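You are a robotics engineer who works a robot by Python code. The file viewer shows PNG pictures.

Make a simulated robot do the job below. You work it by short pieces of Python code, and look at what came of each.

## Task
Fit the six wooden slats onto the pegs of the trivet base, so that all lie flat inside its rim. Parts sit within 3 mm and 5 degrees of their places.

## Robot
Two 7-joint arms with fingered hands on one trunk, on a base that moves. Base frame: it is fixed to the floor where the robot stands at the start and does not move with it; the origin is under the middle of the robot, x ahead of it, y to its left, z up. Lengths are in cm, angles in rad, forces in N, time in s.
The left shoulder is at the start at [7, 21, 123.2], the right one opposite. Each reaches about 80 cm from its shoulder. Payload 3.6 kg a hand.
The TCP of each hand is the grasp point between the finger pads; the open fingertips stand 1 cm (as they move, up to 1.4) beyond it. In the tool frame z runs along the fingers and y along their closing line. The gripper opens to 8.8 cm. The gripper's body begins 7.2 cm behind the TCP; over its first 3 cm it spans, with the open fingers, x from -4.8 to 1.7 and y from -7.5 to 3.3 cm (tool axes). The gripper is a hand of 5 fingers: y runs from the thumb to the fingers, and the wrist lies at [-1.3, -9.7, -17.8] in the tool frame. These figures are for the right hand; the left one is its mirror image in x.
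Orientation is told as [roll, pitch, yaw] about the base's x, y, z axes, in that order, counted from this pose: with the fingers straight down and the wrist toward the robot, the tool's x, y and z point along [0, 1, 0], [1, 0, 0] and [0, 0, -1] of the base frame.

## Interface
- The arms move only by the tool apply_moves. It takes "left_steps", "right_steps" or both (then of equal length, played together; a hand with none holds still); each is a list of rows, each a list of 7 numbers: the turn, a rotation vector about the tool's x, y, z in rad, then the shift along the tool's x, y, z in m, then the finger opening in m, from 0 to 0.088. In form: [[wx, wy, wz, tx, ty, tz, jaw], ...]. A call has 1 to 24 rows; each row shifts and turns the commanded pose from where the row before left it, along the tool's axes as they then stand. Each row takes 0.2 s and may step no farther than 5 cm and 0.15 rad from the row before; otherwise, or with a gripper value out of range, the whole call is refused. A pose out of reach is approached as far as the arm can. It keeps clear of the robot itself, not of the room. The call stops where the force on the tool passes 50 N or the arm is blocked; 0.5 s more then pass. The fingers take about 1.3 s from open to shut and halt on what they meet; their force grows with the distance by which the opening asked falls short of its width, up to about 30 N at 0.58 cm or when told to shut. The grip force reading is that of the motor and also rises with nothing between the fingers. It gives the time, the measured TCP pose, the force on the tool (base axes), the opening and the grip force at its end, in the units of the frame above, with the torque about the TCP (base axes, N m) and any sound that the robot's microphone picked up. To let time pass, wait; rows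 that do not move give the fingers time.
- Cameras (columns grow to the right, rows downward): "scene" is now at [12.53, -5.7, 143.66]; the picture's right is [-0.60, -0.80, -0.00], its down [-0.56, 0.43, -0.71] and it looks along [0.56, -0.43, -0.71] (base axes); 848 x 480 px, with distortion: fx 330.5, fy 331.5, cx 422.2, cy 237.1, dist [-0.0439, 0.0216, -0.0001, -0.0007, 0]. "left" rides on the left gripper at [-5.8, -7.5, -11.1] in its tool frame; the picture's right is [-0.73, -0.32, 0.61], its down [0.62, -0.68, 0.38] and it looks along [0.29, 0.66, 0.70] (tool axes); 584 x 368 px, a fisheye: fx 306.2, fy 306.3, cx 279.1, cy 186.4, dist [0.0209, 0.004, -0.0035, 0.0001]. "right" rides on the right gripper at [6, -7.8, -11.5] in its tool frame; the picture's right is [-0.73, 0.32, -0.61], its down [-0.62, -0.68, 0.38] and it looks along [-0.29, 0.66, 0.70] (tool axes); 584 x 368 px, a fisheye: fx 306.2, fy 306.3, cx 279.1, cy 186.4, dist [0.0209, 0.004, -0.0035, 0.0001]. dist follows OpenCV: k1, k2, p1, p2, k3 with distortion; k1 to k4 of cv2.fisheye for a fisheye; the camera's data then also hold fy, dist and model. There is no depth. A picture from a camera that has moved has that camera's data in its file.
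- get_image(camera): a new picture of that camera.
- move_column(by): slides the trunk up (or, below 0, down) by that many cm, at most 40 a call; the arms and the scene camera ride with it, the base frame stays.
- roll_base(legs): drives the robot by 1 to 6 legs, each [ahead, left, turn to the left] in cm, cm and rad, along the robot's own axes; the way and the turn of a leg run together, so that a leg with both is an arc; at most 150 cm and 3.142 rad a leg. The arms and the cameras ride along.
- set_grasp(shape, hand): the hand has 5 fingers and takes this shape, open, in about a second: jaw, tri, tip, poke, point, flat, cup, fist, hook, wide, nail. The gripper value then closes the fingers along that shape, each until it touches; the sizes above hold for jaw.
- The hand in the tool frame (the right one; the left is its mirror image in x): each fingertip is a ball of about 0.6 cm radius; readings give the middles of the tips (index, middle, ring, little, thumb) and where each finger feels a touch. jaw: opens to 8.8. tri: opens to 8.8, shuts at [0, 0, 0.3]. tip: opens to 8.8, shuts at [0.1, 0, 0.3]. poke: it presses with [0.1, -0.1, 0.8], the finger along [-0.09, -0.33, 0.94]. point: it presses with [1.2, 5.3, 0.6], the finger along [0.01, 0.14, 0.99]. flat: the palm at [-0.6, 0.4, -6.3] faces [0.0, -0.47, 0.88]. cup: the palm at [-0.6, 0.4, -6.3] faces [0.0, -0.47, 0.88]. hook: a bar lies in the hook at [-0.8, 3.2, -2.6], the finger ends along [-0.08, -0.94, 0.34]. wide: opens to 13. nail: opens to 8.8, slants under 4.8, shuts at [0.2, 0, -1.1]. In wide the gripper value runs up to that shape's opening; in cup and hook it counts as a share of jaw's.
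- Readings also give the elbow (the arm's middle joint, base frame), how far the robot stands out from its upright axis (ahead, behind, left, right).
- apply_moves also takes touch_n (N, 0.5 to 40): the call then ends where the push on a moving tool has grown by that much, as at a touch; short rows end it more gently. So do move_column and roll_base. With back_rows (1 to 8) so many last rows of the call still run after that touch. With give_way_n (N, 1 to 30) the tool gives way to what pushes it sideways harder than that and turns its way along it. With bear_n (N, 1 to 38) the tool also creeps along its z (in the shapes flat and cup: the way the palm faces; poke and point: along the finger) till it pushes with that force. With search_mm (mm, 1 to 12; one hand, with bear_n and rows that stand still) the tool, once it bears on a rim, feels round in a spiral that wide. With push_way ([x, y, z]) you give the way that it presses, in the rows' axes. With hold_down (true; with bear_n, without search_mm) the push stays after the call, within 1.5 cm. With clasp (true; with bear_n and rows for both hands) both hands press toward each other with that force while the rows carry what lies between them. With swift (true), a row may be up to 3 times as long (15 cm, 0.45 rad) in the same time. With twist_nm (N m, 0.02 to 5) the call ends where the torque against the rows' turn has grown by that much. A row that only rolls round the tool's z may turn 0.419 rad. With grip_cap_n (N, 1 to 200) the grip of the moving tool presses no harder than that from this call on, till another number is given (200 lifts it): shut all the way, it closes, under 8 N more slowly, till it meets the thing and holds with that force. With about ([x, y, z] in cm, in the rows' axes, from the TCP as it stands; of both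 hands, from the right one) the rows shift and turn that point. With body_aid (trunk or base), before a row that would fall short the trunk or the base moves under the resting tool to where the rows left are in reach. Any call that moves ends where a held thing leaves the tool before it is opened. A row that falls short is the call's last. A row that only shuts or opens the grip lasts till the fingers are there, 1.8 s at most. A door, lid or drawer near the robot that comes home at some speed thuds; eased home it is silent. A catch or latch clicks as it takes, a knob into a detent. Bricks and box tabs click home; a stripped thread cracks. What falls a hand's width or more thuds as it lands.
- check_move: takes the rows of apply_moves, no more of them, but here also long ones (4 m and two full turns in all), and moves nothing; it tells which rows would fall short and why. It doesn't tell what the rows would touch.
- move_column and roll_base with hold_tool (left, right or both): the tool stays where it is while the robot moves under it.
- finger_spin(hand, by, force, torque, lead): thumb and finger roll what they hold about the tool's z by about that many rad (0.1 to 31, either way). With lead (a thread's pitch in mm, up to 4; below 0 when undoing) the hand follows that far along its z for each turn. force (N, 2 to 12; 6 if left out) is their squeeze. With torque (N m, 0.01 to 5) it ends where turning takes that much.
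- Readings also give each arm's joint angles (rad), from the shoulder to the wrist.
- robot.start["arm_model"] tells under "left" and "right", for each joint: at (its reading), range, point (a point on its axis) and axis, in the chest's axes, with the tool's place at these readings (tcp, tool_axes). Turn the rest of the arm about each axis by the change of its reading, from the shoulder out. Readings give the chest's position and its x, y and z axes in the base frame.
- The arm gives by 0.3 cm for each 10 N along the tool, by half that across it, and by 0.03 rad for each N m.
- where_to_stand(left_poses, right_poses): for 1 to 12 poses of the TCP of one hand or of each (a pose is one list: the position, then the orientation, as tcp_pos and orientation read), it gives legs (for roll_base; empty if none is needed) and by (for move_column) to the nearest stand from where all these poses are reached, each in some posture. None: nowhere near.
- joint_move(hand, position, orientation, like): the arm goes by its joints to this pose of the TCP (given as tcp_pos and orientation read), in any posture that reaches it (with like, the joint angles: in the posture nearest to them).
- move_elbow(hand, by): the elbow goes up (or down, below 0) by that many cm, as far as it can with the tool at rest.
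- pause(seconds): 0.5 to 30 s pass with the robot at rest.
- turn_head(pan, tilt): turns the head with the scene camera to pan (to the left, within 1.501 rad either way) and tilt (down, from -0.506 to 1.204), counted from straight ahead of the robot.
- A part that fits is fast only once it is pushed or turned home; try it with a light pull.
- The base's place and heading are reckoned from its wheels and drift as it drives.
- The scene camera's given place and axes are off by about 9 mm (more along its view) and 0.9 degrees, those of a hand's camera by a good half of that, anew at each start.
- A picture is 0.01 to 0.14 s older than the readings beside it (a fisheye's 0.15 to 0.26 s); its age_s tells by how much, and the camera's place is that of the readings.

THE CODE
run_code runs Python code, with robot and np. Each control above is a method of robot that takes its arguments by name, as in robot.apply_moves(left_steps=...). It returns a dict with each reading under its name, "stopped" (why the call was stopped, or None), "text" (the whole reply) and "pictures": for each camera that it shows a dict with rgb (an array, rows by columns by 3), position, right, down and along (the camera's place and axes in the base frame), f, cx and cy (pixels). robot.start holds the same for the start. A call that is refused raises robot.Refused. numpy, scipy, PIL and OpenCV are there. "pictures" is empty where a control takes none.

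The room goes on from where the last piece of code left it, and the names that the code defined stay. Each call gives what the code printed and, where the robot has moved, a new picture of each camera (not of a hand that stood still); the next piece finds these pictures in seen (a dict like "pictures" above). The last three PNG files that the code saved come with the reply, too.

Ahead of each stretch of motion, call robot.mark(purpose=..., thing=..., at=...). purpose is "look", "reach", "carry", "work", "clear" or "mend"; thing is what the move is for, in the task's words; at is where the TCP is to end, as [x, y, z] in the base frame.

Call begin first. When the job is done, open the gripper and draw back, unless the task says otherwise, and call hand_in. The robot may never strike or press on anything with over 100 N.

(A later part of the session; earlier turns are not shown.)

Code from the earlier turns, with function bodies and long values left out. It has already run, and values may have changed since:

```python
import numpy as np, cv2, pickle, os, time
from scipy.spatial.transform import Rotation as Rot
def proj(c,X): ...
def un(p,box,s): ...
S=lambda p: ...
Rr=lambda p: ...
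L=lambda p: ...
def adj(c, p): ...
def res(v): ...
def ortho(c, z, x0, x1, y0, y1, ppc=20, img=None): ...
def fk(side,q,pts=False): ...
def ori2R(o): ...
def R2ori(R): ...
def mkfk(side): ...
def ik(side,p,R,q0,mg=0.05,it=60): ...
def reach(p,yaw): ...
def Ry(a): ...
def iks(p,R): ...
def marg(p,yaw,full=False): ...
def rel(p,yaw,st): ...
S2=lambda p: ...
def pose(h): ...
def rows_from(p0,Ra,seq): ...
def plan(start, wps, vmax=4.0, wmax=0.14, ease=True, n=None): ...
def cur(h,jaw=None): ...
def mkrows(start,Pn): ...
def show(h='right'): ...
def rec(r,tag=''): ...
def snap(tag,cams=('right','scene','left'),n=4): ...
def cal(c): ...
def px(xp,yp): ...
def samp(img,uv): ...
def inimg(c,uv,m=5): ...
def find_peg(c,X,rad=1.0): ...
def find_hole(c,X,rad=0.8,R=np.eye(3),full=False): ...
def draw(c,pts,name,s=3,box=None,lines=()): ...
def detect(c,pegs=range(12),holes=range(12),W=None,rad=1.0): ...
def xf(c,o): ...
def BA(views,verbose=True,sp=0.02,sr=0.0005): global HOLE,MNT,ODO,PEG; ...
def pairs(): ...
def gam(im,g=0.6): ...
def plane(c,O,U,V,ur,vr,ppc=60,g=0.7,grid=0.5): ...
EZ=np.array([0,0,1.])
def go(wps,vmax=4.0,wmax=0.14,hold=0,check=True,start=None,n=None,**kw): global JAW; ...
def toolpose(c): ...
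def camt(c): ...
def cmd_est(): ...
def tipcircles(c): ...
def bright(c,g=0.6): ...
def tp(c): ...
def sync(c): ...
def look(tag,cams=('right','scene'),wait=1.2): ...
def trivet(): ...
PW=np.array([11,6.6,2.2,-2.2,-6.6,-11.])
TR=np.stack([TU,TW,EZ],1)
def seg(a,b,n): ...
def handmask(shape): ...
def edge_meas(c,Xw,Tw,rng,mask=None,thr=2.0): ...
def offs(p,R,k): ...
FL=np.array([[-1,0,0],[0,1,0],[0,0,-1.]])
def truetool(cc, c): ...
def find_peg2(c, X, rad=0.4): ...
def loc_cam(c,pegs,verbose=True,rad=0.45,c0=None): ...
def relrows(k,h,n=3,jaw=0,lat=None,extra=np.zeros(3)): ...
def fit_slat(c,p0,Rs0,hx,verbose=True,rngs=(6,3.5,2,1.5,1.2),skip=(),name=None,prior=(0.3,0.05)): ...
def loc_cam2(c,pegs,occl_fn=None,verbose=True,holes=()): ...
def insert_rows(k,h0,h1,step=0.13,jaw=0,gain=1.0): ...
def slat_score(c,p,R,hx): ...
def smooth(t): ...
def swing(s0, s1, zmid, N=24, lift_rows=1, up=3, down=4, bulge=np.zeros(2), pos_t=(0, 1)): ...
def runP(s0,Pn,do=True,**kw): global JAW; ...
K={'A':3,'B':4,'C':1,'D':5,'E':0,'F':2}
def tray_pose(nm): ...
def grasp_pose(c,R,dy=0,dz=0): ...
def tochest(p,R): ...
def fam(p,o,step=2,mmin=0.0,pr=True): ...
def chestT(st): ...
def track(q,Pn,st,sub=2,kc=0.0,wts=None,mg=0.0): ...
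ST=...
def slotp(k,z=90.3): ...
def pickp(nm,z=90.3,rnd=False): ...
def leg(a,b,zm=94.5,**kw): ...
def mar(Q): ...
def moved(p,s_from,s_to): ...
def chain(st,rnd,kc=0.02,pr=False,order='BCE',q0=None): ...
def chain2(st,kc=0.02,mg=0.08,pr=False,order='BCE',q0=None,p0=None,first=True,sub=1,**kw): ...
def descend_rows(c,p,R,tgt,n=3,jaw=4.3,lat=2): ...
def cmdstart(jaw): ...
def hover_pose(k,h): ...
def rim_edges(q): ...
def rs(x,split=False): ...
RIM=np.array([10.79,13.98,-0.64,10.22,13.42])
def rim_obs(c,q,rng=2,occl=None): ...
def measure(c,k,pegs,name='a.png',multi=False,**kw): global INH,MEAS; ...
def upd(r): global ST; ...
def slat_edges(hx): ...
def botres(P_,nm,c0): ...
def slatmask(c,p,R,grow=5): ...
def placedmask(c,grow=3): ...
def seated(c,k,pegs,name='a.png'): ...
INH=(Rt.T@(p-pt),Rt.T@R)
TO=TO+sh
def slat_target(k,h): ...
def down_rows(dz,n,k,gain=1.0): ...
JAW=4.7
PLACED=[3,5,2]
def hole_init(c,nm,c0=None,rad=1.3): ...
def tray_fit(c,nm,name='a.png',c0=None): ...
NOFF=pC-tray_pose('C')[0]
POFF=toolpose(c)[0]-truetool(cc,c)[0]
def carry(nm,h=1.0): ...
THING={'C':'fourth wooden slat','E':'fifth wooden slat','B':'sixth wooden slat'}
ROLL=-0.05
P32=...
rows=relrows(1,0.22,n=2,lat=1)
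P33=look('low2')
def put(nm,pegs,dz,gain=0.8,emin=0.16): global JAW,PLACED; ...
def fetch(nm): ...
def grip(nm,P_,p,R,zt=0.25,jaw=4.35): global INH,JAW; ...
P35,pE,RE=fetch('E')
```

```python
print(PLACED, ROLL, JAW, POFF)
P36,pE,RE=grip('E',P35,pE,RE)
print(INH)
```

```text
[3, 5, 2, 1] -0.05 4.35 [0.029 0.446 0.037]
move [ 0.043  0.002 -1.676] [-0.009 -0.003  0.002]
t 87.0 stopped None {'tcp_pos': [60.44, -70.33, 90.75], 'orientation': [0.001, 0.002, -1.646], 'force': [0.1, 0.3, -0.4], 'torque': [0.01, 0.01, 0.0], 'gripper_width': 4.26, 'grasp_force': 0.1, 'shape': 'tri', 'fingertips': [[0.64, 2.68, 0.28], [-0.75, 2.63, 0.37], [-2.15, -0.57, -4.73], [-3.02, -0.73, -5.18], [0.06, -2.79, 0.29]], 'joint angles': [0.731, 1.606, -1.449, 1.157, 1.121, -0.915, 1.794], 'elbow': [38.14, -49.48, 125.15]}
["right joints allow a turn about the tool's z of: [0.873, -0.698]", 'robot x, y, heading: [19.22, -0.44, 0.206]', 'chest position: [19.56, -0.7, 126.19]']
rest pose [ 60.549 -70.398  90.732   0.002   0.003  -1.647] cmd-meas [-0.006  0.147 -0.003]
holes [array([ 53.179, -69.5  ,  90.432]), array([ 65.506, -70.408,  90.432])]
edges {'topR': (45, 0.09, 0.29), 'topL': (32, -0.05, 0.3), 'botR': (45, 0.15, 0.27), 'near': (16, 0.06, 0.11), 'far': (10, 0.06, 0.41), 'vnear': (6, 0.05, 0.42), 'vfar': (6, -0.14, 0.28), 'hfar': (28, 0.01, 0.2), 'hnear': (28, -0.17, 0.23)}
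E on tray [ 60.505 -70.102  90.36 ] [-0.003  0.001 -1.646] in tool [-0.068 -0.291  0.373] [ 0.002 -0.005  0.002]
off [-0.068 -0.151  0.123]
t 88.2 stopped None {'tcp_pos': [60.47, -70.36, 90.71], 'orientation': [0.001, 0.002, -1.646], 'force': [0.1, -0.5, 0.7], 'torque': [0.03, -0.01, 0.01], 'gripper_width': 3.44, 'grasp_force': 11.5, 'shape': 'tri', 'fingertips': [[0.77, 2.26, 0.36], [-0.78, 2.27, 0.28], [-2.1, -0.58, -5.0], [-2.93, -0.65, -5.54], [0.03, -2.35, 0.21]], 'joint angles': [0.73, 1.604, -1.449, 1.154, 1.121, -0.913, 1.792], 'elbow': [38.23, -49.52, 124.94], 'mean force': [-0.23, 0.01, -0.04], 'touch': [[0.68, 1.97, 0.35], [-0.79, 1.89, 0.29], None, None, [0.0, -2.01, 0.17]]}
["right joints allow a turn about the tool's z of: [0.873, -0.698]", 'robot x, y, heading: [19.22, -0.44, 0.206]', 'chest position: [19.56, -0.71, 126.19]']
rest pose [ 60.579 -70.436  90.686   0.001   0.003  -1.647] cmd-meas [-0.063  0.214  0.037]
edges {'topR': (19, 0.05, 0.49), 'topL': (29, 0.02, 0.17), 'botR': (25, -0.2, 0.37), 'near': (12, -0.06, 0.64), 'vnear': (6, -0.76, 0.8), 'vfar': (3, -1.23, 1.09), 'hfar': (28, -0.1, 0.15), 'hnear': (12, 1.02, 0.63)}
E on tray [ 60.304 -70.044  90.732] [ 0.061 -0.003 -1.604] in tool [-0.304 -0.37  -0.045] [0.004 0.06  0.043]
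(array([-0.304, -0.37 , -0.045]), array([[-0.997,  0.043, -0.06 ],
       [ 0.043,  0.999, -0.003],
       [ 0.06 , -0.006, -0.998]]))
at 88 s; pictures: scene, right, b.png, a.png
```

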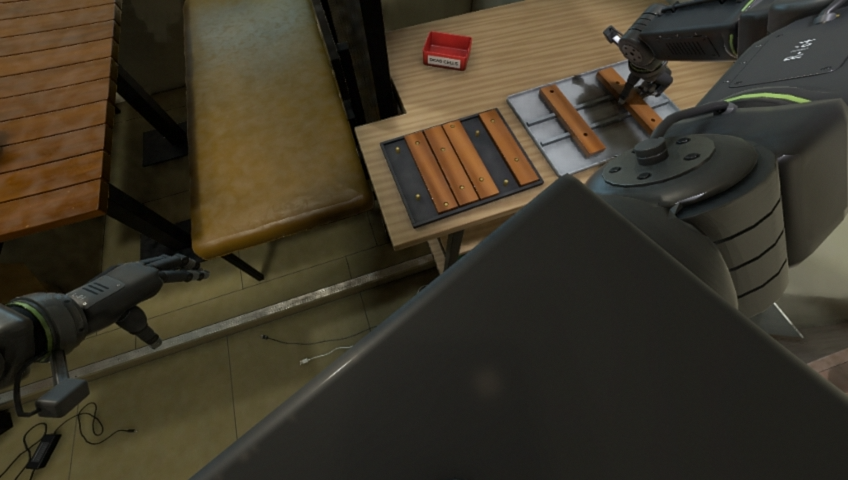

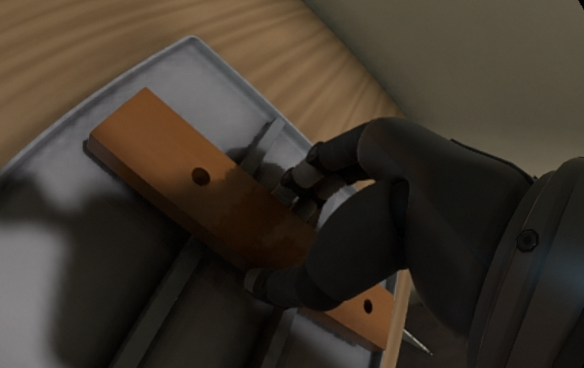

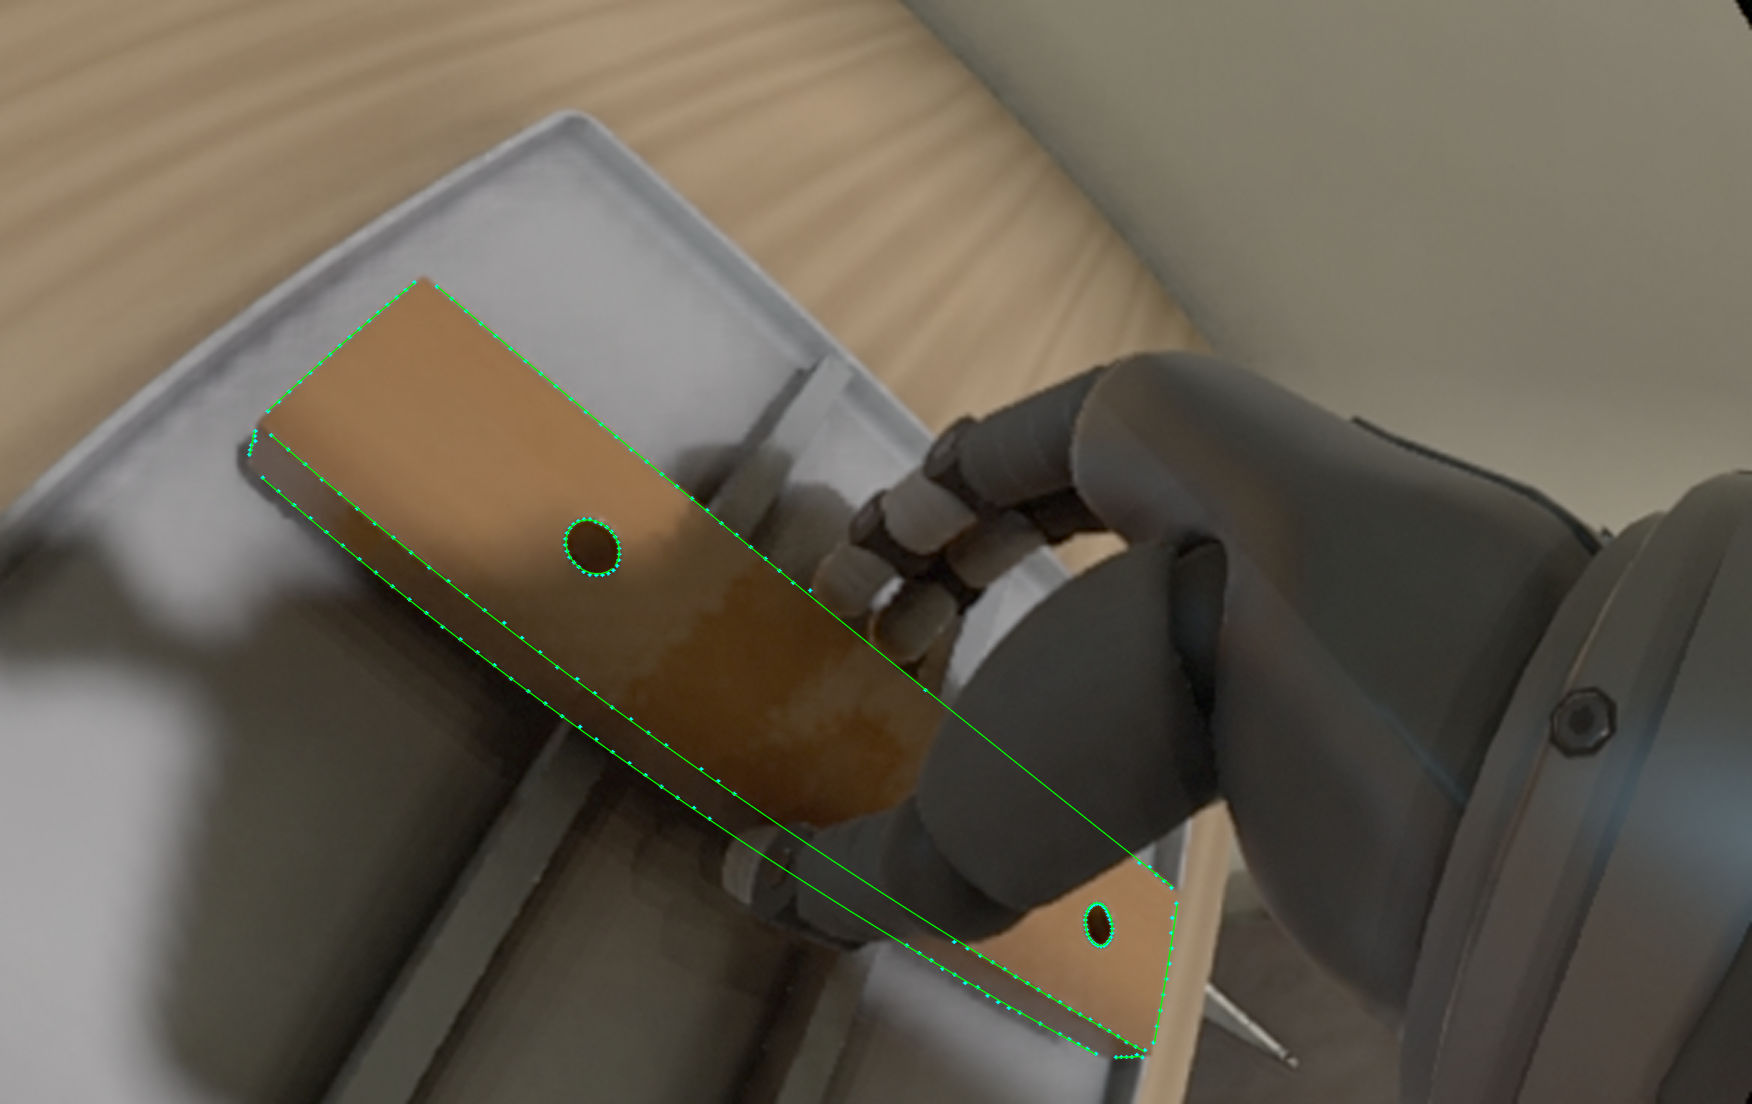

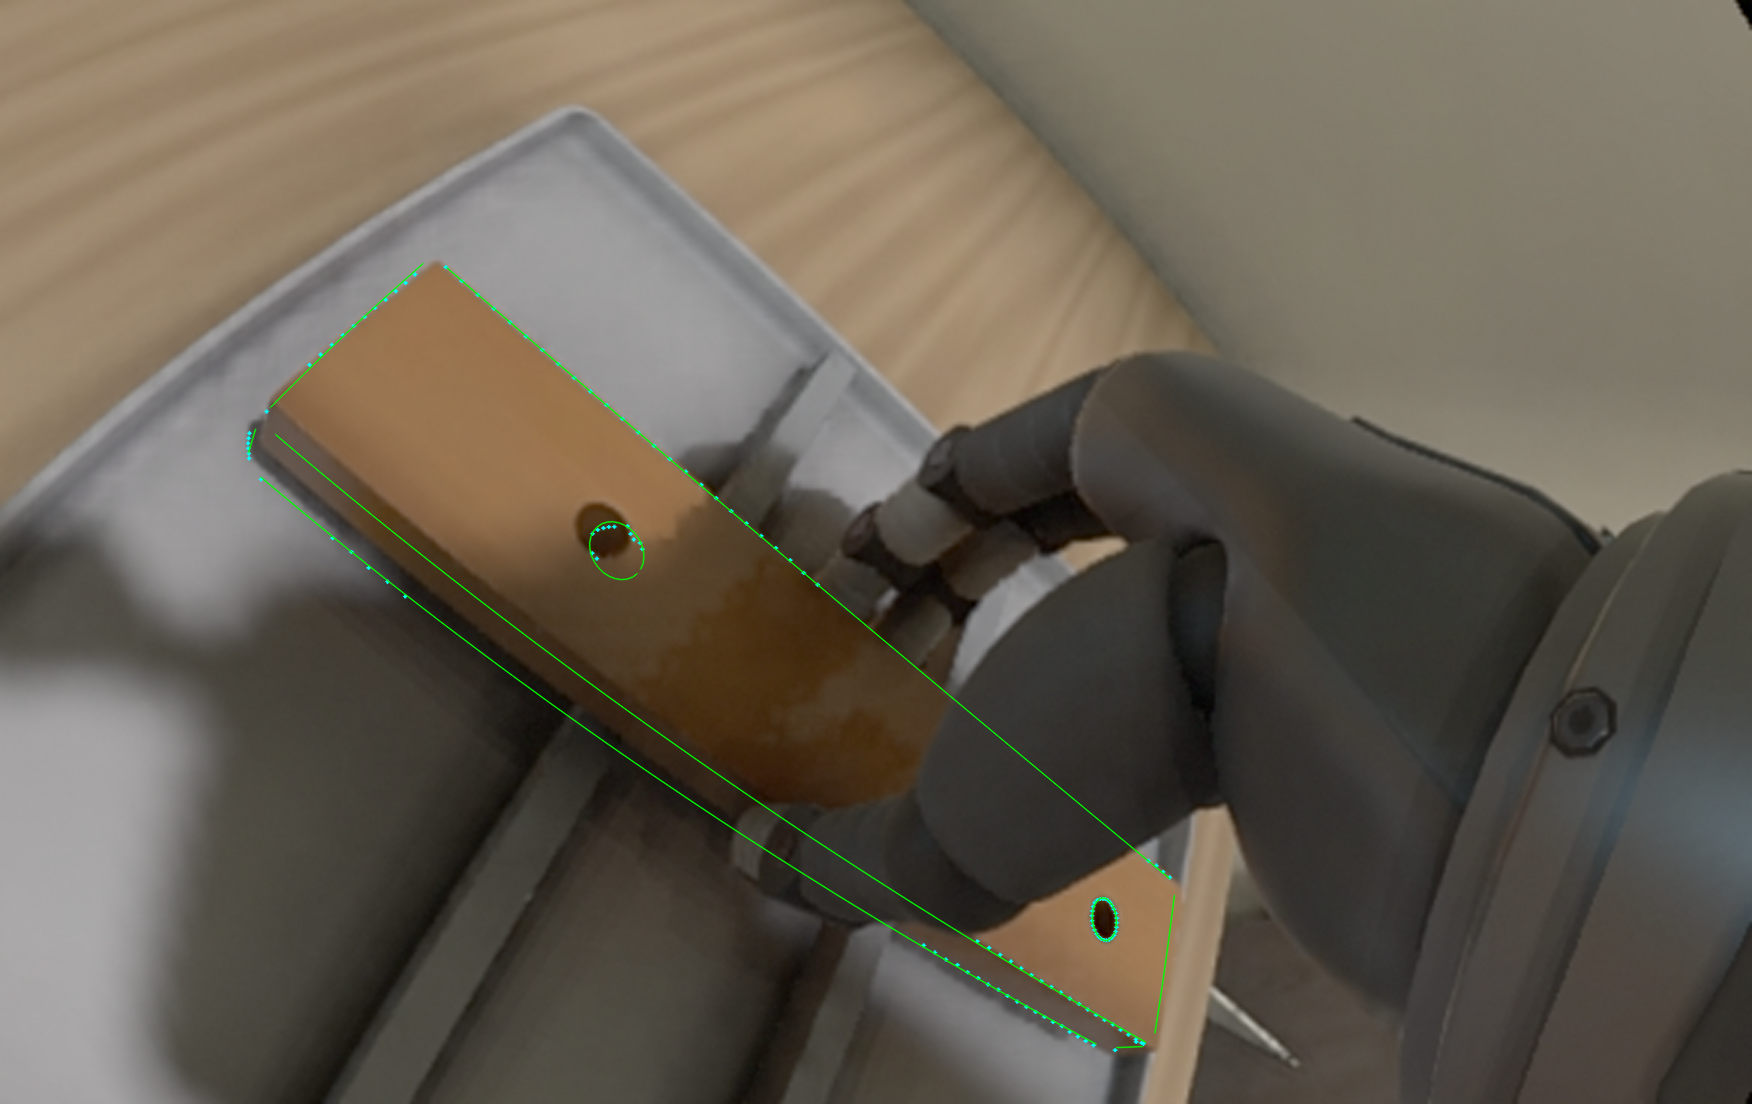

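```python
import inspect
c=P36['right']
p0=np.array([60.505,-70.102,90.36]); R0=Rot.from_rotvec([0,0,-0.0]).as_matrix()
u=np.array([65.506-53.179,-70.408+69.5,0]); u=-u/np.linalg.norm(u); R0=np.stack([u,np.cross(EZ,u),EZ],1)
pE,RE=tray_fit(c,'E',c0=hole_init(c,'E',(p0,R0),0.8))
pt,Rt=toolpose(c); INH=(Rt.T@(pE-pt),Rt.T@RE); print(INH)
```

```text
holes [array([ 53.02 , -69.749,  90.36 ]), array([ 65.532, -70.825,  90.36 ])]
edges {'topR': (42, 0.03, 0.25), 'topL': (31, -0.07, 0.16), 'botR': (45, 0.19, 0.13), 'near': (16, 0.04, 0.11), 'far': (10, 0.01, 0.37), 'vnear': (6, 0.05, 0.38), 'vfar': (6, 0.12, 0.32), 'hfar': (28, 0.25, 0.2), 'hnear': (28, -0.23, 0.21)}
E on tray [ 60.567 -70.335  90.467] [ 3.134 -0.005  2.98 ] in tool [-0.02  -0.099  0.22 ] [-0.005 -0.005 -0.012]
(array([-0.02 , -0.099,  0.22 ]), array([[-1.   , -0.012,  0.005],
       [-0.012,  1.   ,  0.005],
       [-0.006,  0.005, -1.   ]]))
at 88 s; pictures: a.png
```

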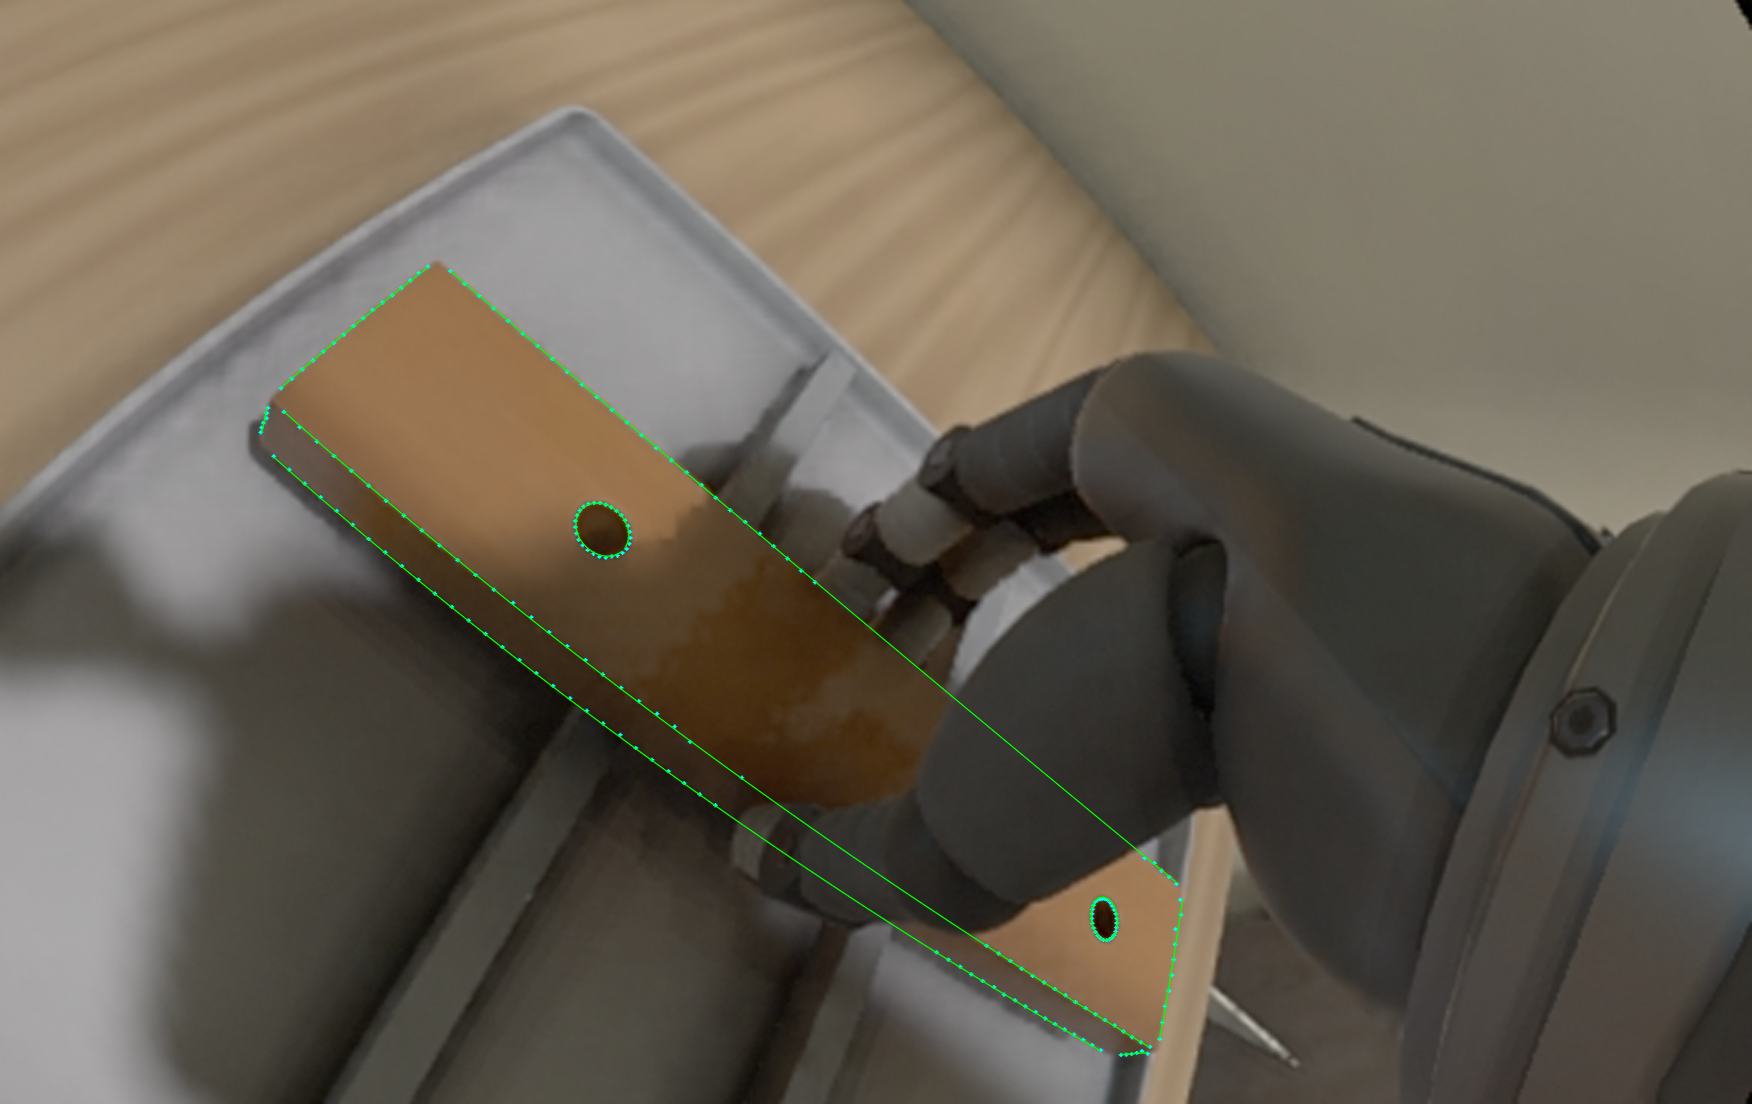

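```python
import types
def uses(code):
    import dis
    s={i.argval for i in dis.get_instructions(code) if i.opname=='LOAD_GLOBAL'}
    for k_ in code.co_consts:
        if isinstance(k_,types.CodeType): s|=uses(k_)
    return s
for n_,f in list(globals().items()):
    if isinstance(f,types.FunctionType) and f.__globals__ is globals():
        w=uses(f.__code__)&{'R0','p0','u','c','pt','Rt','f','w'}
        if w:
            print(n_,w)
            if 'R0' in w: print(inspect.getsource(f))
```

```text
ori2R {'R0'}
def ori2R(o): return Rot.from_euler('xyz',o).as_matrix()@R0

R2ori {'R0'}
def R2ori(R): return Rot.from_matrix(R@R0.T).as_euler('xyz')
at 88 s; pictures: none, as the robot has not moved
```

```python
R0=np.array([[0,1,0],[1,0,0],[0,0,-1.]]).T
pt,Rt=toolpose(P36['right']); print(R2ori(Rt),ST['right_orientation'],R2ori(RE@FL))
assert np.abs(R2ori(Rt)-np.array(ST['right_orientation'])).max()<0.01
print(hover_pose(0,1.0))
ROLL=-0.05
r=carry('E')
if r:
    P37=look('hov1'); measure(P37['right'],0,[3,5,7,2,4,1],multi=True)
```

```text
[ 0.001  0.003 -1.647] [np.float64(0.001251034706986509), np.float64(0.0028051975585035027), np.float64(-1.646631924342703)] [-0.004  0.008 -1.659]
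[ 65.816 -17.172  92.03    0.006   0.045   1.45 ]
24 rows [0.141 0.035] ok
target [ 65.845 -16.726  92.066   0.006   0.045   1.45    0.   ]
t 93.5 stopped None {'tcp_pos': [66.0, -16.4, 91.79], 'orientation': [0.001, 0.05, 1.448], 'force': [0.6, -0.2, 0.1], 'torque': [0.0, 0.01, 0.01], 'gripper_width': 3.38, 'grasp_force': 11.9, 'shape': 'tri', 'fingertips': [[0.77, 2.26, 0.36], [-0.78, 2.27, 0.28], [-2.07, -0.33, -5.51], [-3.08, -0.51, -6.03], [-0.02, -2.55, 0.36]], 'joint angles': [0.703, 1.213, -1.068, 1.904, 1.609, -0.887, -0.77], 'elbow': [45.52, -45.17, 117.42], 'touch': [[0.65, 1.91, 0.32], [-0.84, 1.9, 0.37], None, None, [0.02, -2.11, 0.26]]}
["right joints allow a turn about the tool's z of: [1.396, -2.618]", 'robot x, y, heading: [19.22, -0.44, 0.206]', 'chest position: [19.53, -0.55, 126.44]']
rest pose [ 65.895 -16.573  91.795   0.003   0.052   1.447] cmd-meas [ 0.05  -0.093 -0.085]
cam corr [-0.172  0.293 -0.052 -0.096 -0.003  0.034] {3: [0.01, -0.0], 5: [-0.03, 0.0]} [('N', 14, 0.04, 0.04)]
edges {'topR': (44, 0.0, 0.16), 'topL': (30, -0.08, 0.15), 'botR': (46, 0.03, 0.12), 'far': (10, 0.24, 0.28), 'vnear': (6, -0.0, 0.1), 'vfar': (6, 0.0, 0.08), 'hfar': (28, 0.16, 0.26), 'hnear': (28, -0.22, 0.15)}
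('near',) far [0.155 0.351 0.517] near [0.156 0.179 0.591] rot [-0.056  0.006  0.014]
score 163 dmin 2.1 slat in tool [-0.127 -0.126  0.253] [-0.003  0.003  0.006]
at 94 s; pictures: scene, right, a.png
```

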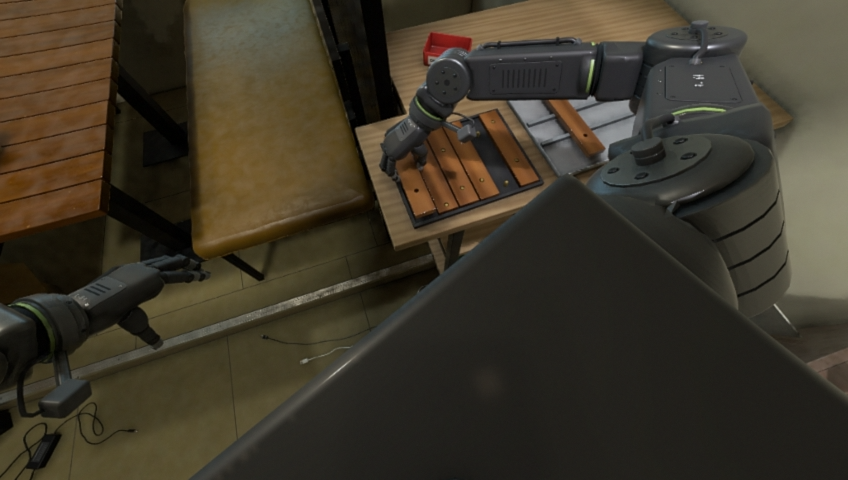

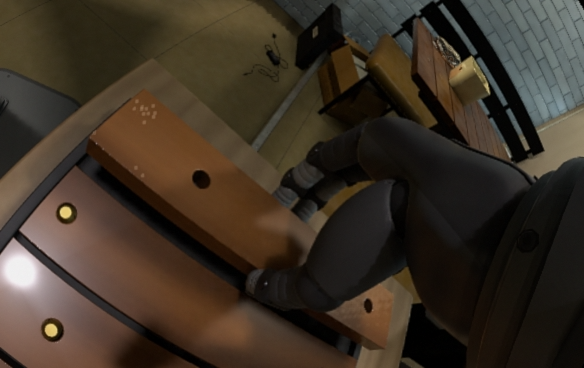

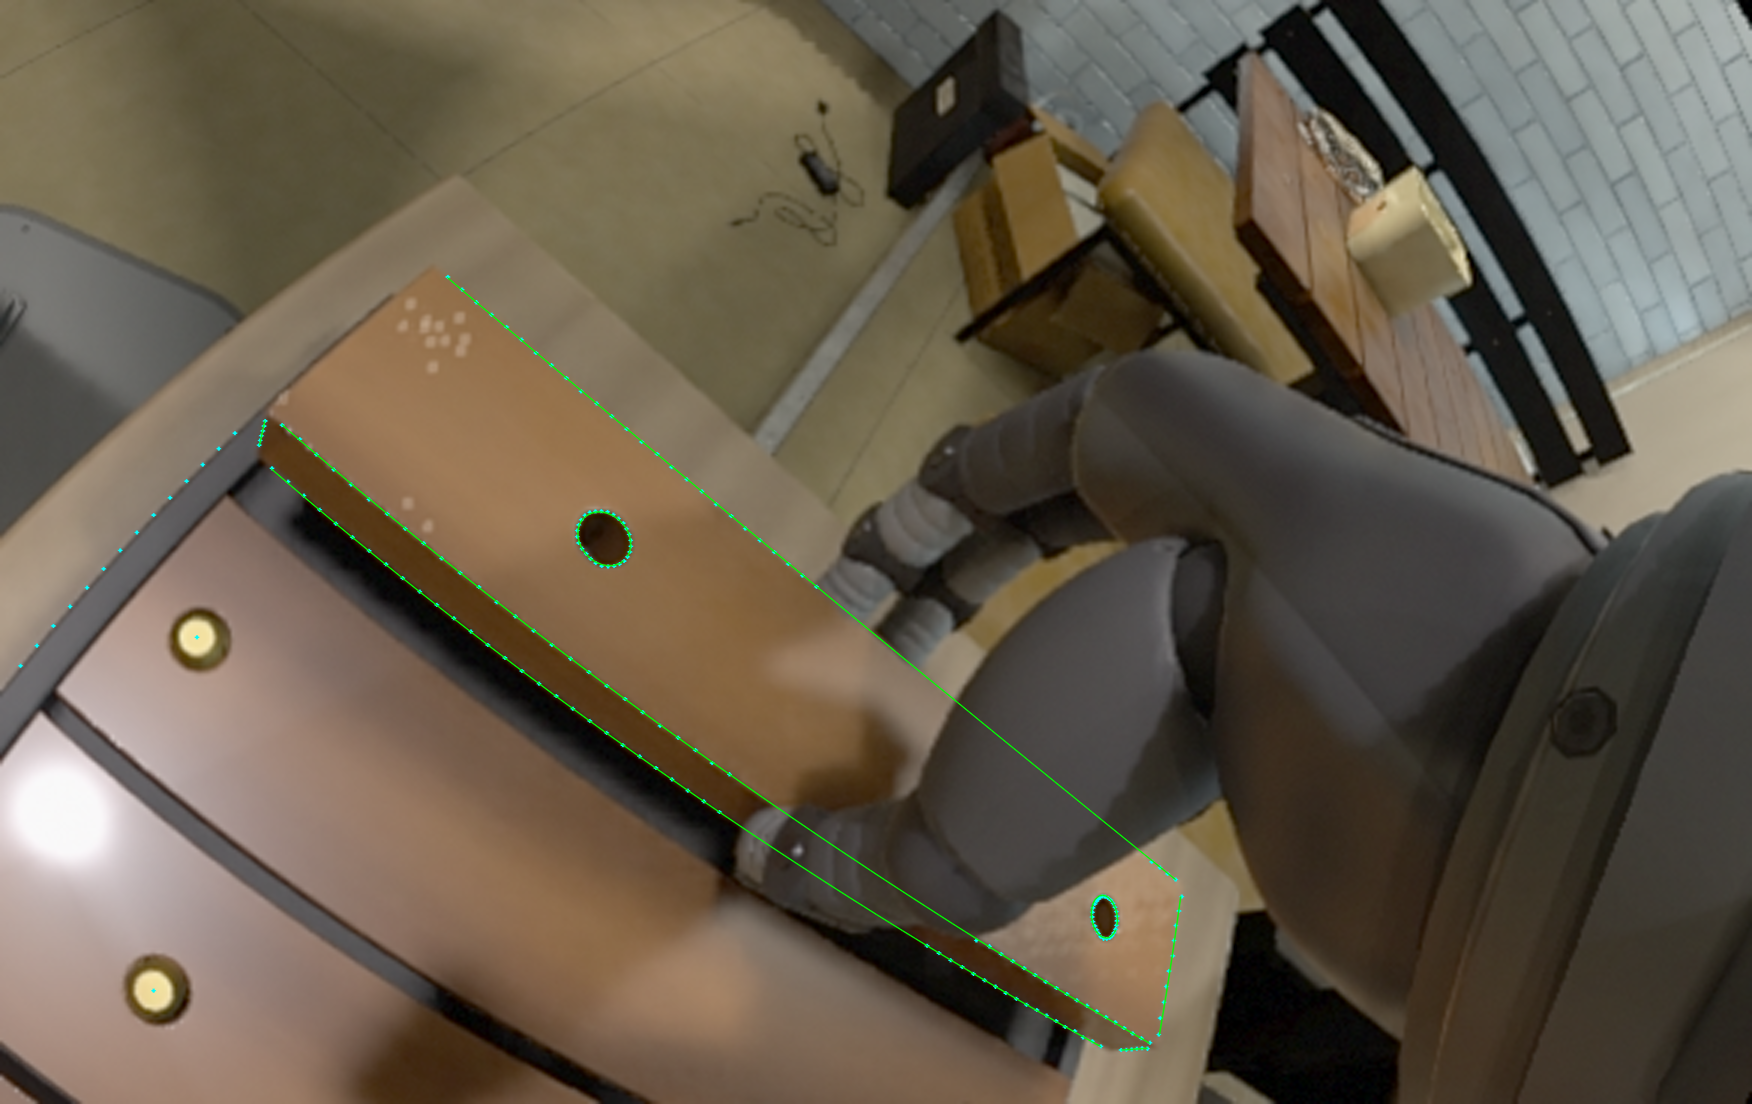

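```python
r=upd(robot.apply_moves(right_steps=relrows(0,0.22,n=2,lat=1))); show()
P38=look('hov2'); measure(P38['right'],0,[3,5,7,2,4],multi=True)
cc=loc_cam2(P38['right'],[3,5,7,2,4],lambda a:slatmask(cal(P38['right']),P38['right'] and (toolpose(P38['right'])[0]+toolpose(P38['right'])[1]@INH[0]),toolpose(P38['right'])[1]@INH[1],4))
import cv2
im=P38['right']['rgb'].astype(np.float32)/255; im=(np.clip(im*1.6,0,1)**0.7*255).astype(np.uint8); im=cv2.resize(im,None,fx=3,fy=3,interpolation=cv2.INTER_CUBIC)
for k_ in (1,2):
    for s_ in (-2,2):
        X=seg((-10,PW[k_]+s_,0),(10,PW[k_]+s_,0),40)@TR.T+TO
        for q in proj(cc,X): cv2.circle(im,(int(q[0]*3+1.5),int(q[1]*3+1.5)),2,(0,255,0),-1)
X=seg((RIM[0],-14,RIM[2]),(RIM[0],14,RIM[2]),80)@TR.T+TO
for q in proj(cc,X): cv2.circle(im,(int(q[0]*3+1.5),int(q[1]*3+1.5)),2,(0,255,255),-1)
from PIL import Image
Image.fromarray(im).save('b.png')
```

```text
move [-0.162 -0.255 -0.341] [-0.006 -0.005  0.014]
t 94.3 stopped None {'tcp_pos': [65.61, -16.85, 91.33], 'orientation': [0.002, 0.042, 1.438], 'force': [0.0, 0.1, -0.7], 'torque': [-0.03, 0.0, -0.07], 'gripper_width': 3.38, 'grasp_force': 12.6, 'shape': 'tri', 'fingertips': [[0.77, 2.26, 0.36], [-0.78, 2.27, 0.28], [-2.07, -0.33, -5.51], [-3.08, -0.51, -6.03], [-0.02, -2.55, 0.36]], 'joint angles': [0.684, 1.227, -1.068, 1.909, 1.616, -0.86, -0.778], 'elbow': [45.21, -45.08, 117.09], 'touch': [[0.66, 1.88, 0.37], [-0.77, 1.88, 0.3], None, None, [-0.04, -2.07, 0.32]]}
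["right joints allow a turn about the tool's z of: [1.396, -2.793]", 'robot x, y, heading: [19.22, -0.44, 0.206]', 'chest position: [19.53, -0.56, 126.44]']
rest pose [ 65.617 -16.873  91.347   0.004   0.042   1.434] cmd-meas [ 0.145 -0.018  0.06 ]
cam corr [-0.034  0.321 -0.228 -0.019 -0.032 -0.04 ] {3: [-0.03, -0.02], 5: [0.02, 0.01]} [('N', 14, 0.03, 0.07)]
edges {'topR': (45, -0.01, 0.12), 'topL': (31, -0.12, 0.23), 'botR': (46, 0.08, 0.13), 'far': (10, 0.33, 0.34), 'vnear': (6, -0.1, 0.26), 'vfar': (6, -0.09, 0.14), 'hfar': (28, 0.05, 0.32), 'hnear': (28, -0.16, 0.12)}
('near',) far [-0.102 -0.321  0.25 ] near [-0.098 -0.032  0.342] rot [-0.042  0.008 -0.023]
score 160 dmin 0.3 slat in tool [-0.064 -0.141  0.259] [ 0.001  0.005 -0.02 ]
cam corr [-0.034  0.321 -0.228 -0.019 -0.032 -0.04 ] {3: [-0.03, -0.02], 5: [0.02, 0.01]} [('N', 14, 0.03, 0.07)]
at 94 s; pictures: scene, right, a.png, b.png
```

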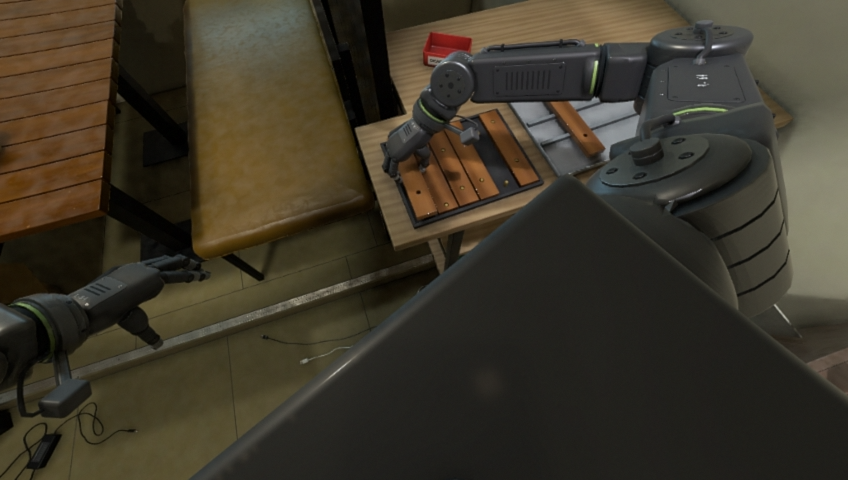

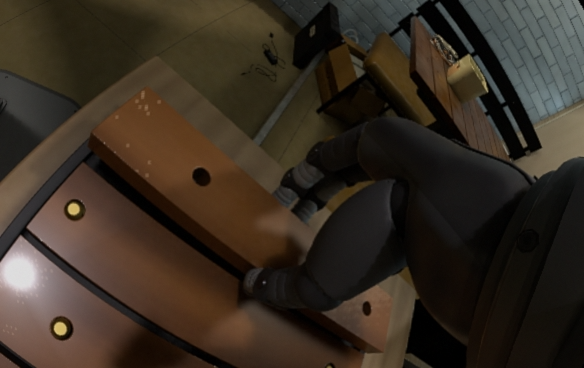

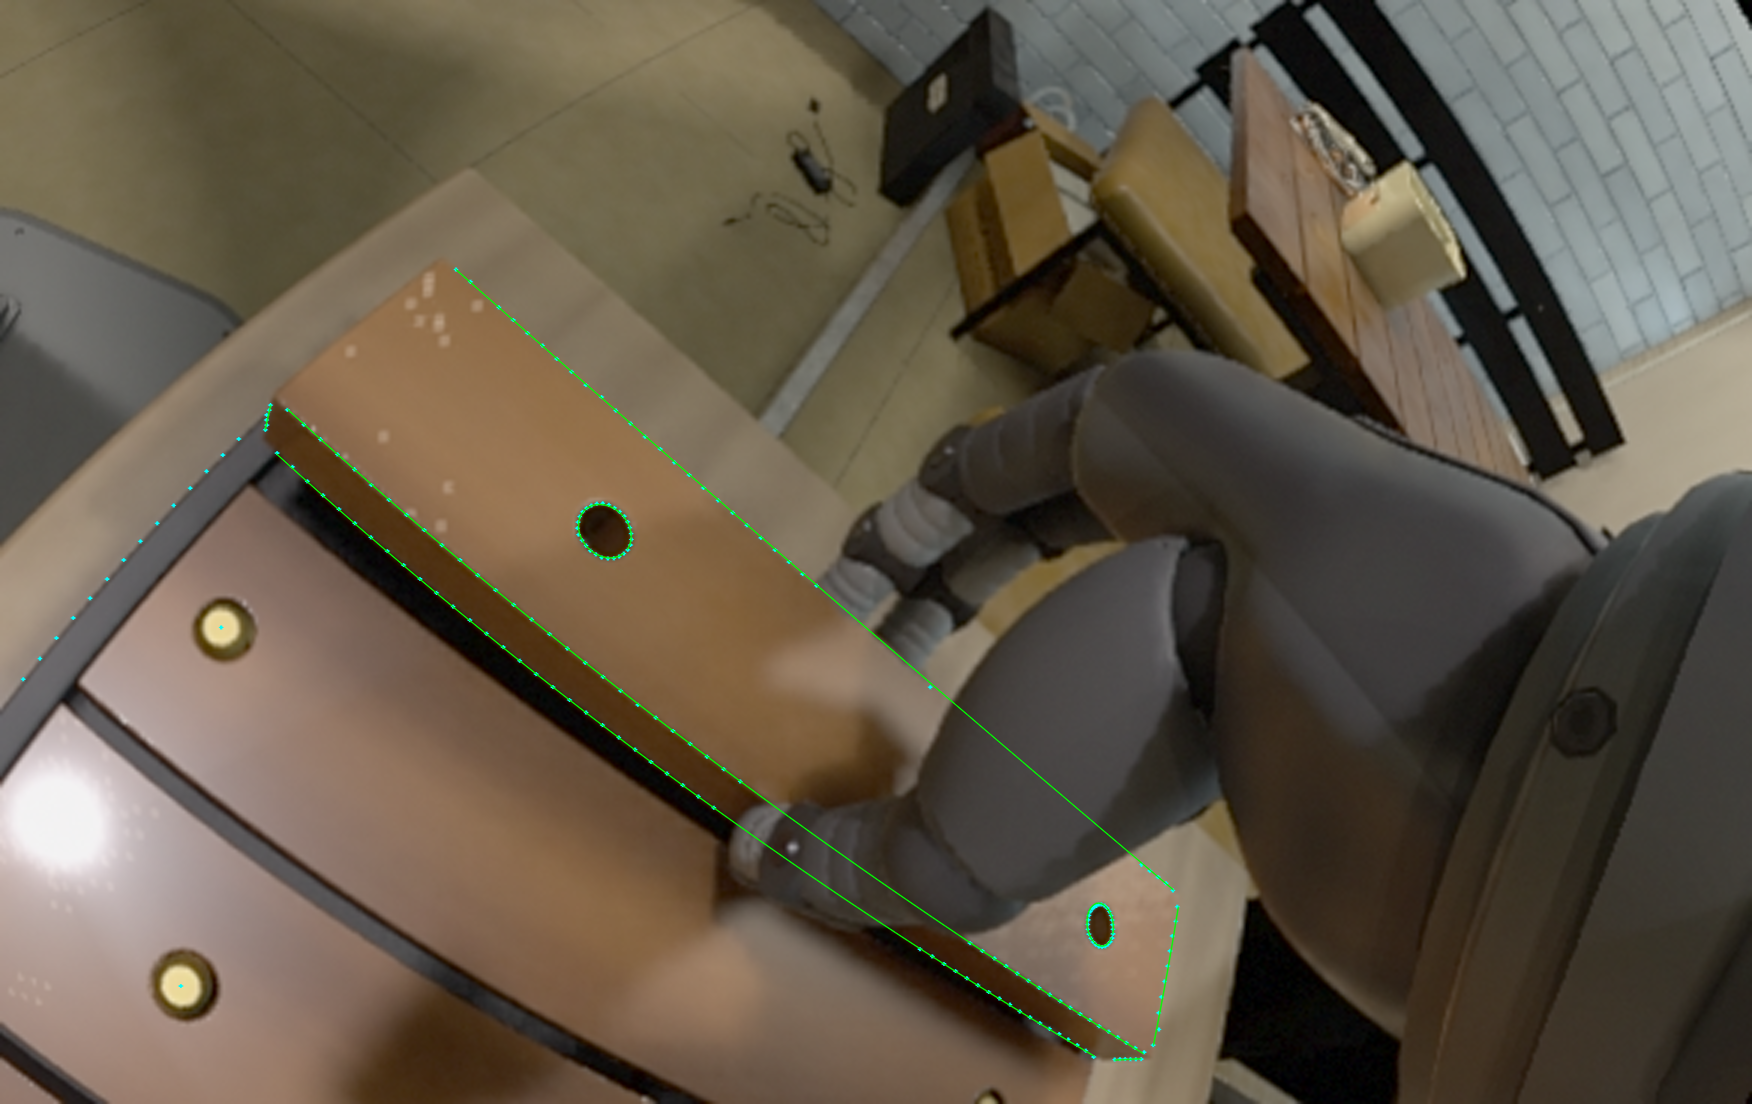

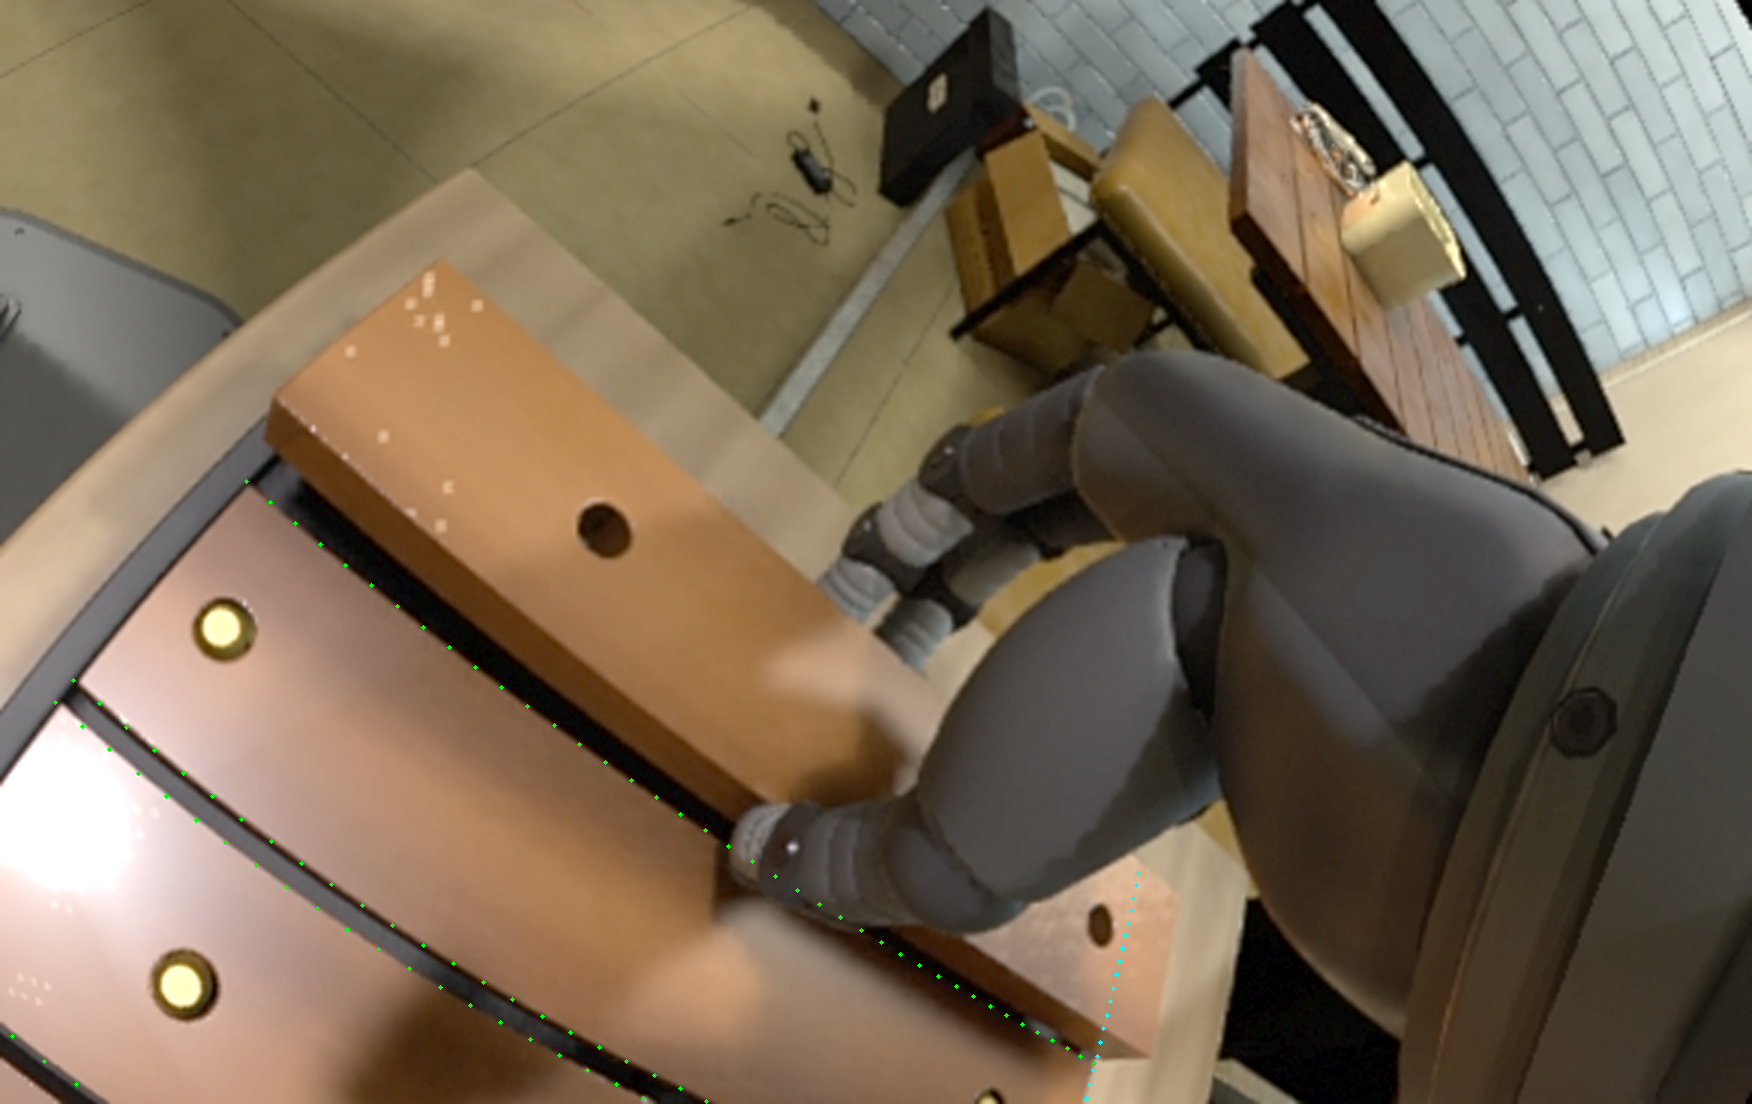

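```python
r=upd(robot.apply_moves(right_steps=relrows(0,0.2,n=2))); show()
P39=look('hov3'); measure(P39['right'],0,[3,5,7,2,4],multi=True)
```

```text
move [ 0.084  0.16  -0.107] [ 0.008 -0.008 -0.023]
t 95.1 stopped None {'tcp_pos': [65.87, -16.69, 91.34], 'orientation': [-0.009, 0.055, 1.457], 'force': [0.0, 0.1, -0.5], 'torque': [0.02, 0.0, -0.03], 'gripper_width': 3.38, 'grasp_force': 11.4, 'shape': 'tri', 'fingertips': [[0.77, 2.26, 0.36], [-0.78, 2.27, 0.28], [-2.07, -0.33, -5.51], [-3.08, -0.51, -6.03], [-0.08, -2.51, 0.21]], 'joint angles': [0.691, 1.213, -1.072, 1.902, 1.597, -0.876, -0.785], 'elbow': [45.49, -45.29, 117.29], 'touch': [[0.76, 1.91, 0.35], [-0.8, 1.96, 0.26], None, None, [-0.12, -2.11, 0.18]]}
["right joints allow a turn about the tool's z of: [1.396, -2.793]", 'robot x, y, heading: [19.22, -0.44, 0.206]', 'chest position: [19.55, -0.54, 126.44]']
rest pose [ 65.756 -16.648  91.131  -0.007   0.056   1.457] cmd-meas [ 0.118 -0.109  0.121]
cam corr [-0.136  0.221 -0.308 -0.271 -0.01   0.091] {3: [0.05, 0.03], 5: [-0.04, -0.01]} [('N', 14, -0.04, 0.06)]
edges {'topR': (44, 0.03, 0.12), 'topL': (31, -0.07, 0.15), 'botR': (46, 0.05, 0.12), 'far': (10, 0.17, 0.19), 'vnear': (6, -0.02, 0.15), 'vfar': (6, 0.02, 0.09), 'hfar': (28, 0.08, 0.24), 'hnear': (28, -0.18, 0.16)}
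('near',) far [-0.033  0.121  0.186] near [-0.031 -0.076  0.072] rot [-0.058 -0.01   0.016]
score 170 dmin 2.2 slat in tool [-0.108 -0.14   0.257] [ 0.001 -0.001 -0.   ]
at 95 s; pictures: scene, a.png
```

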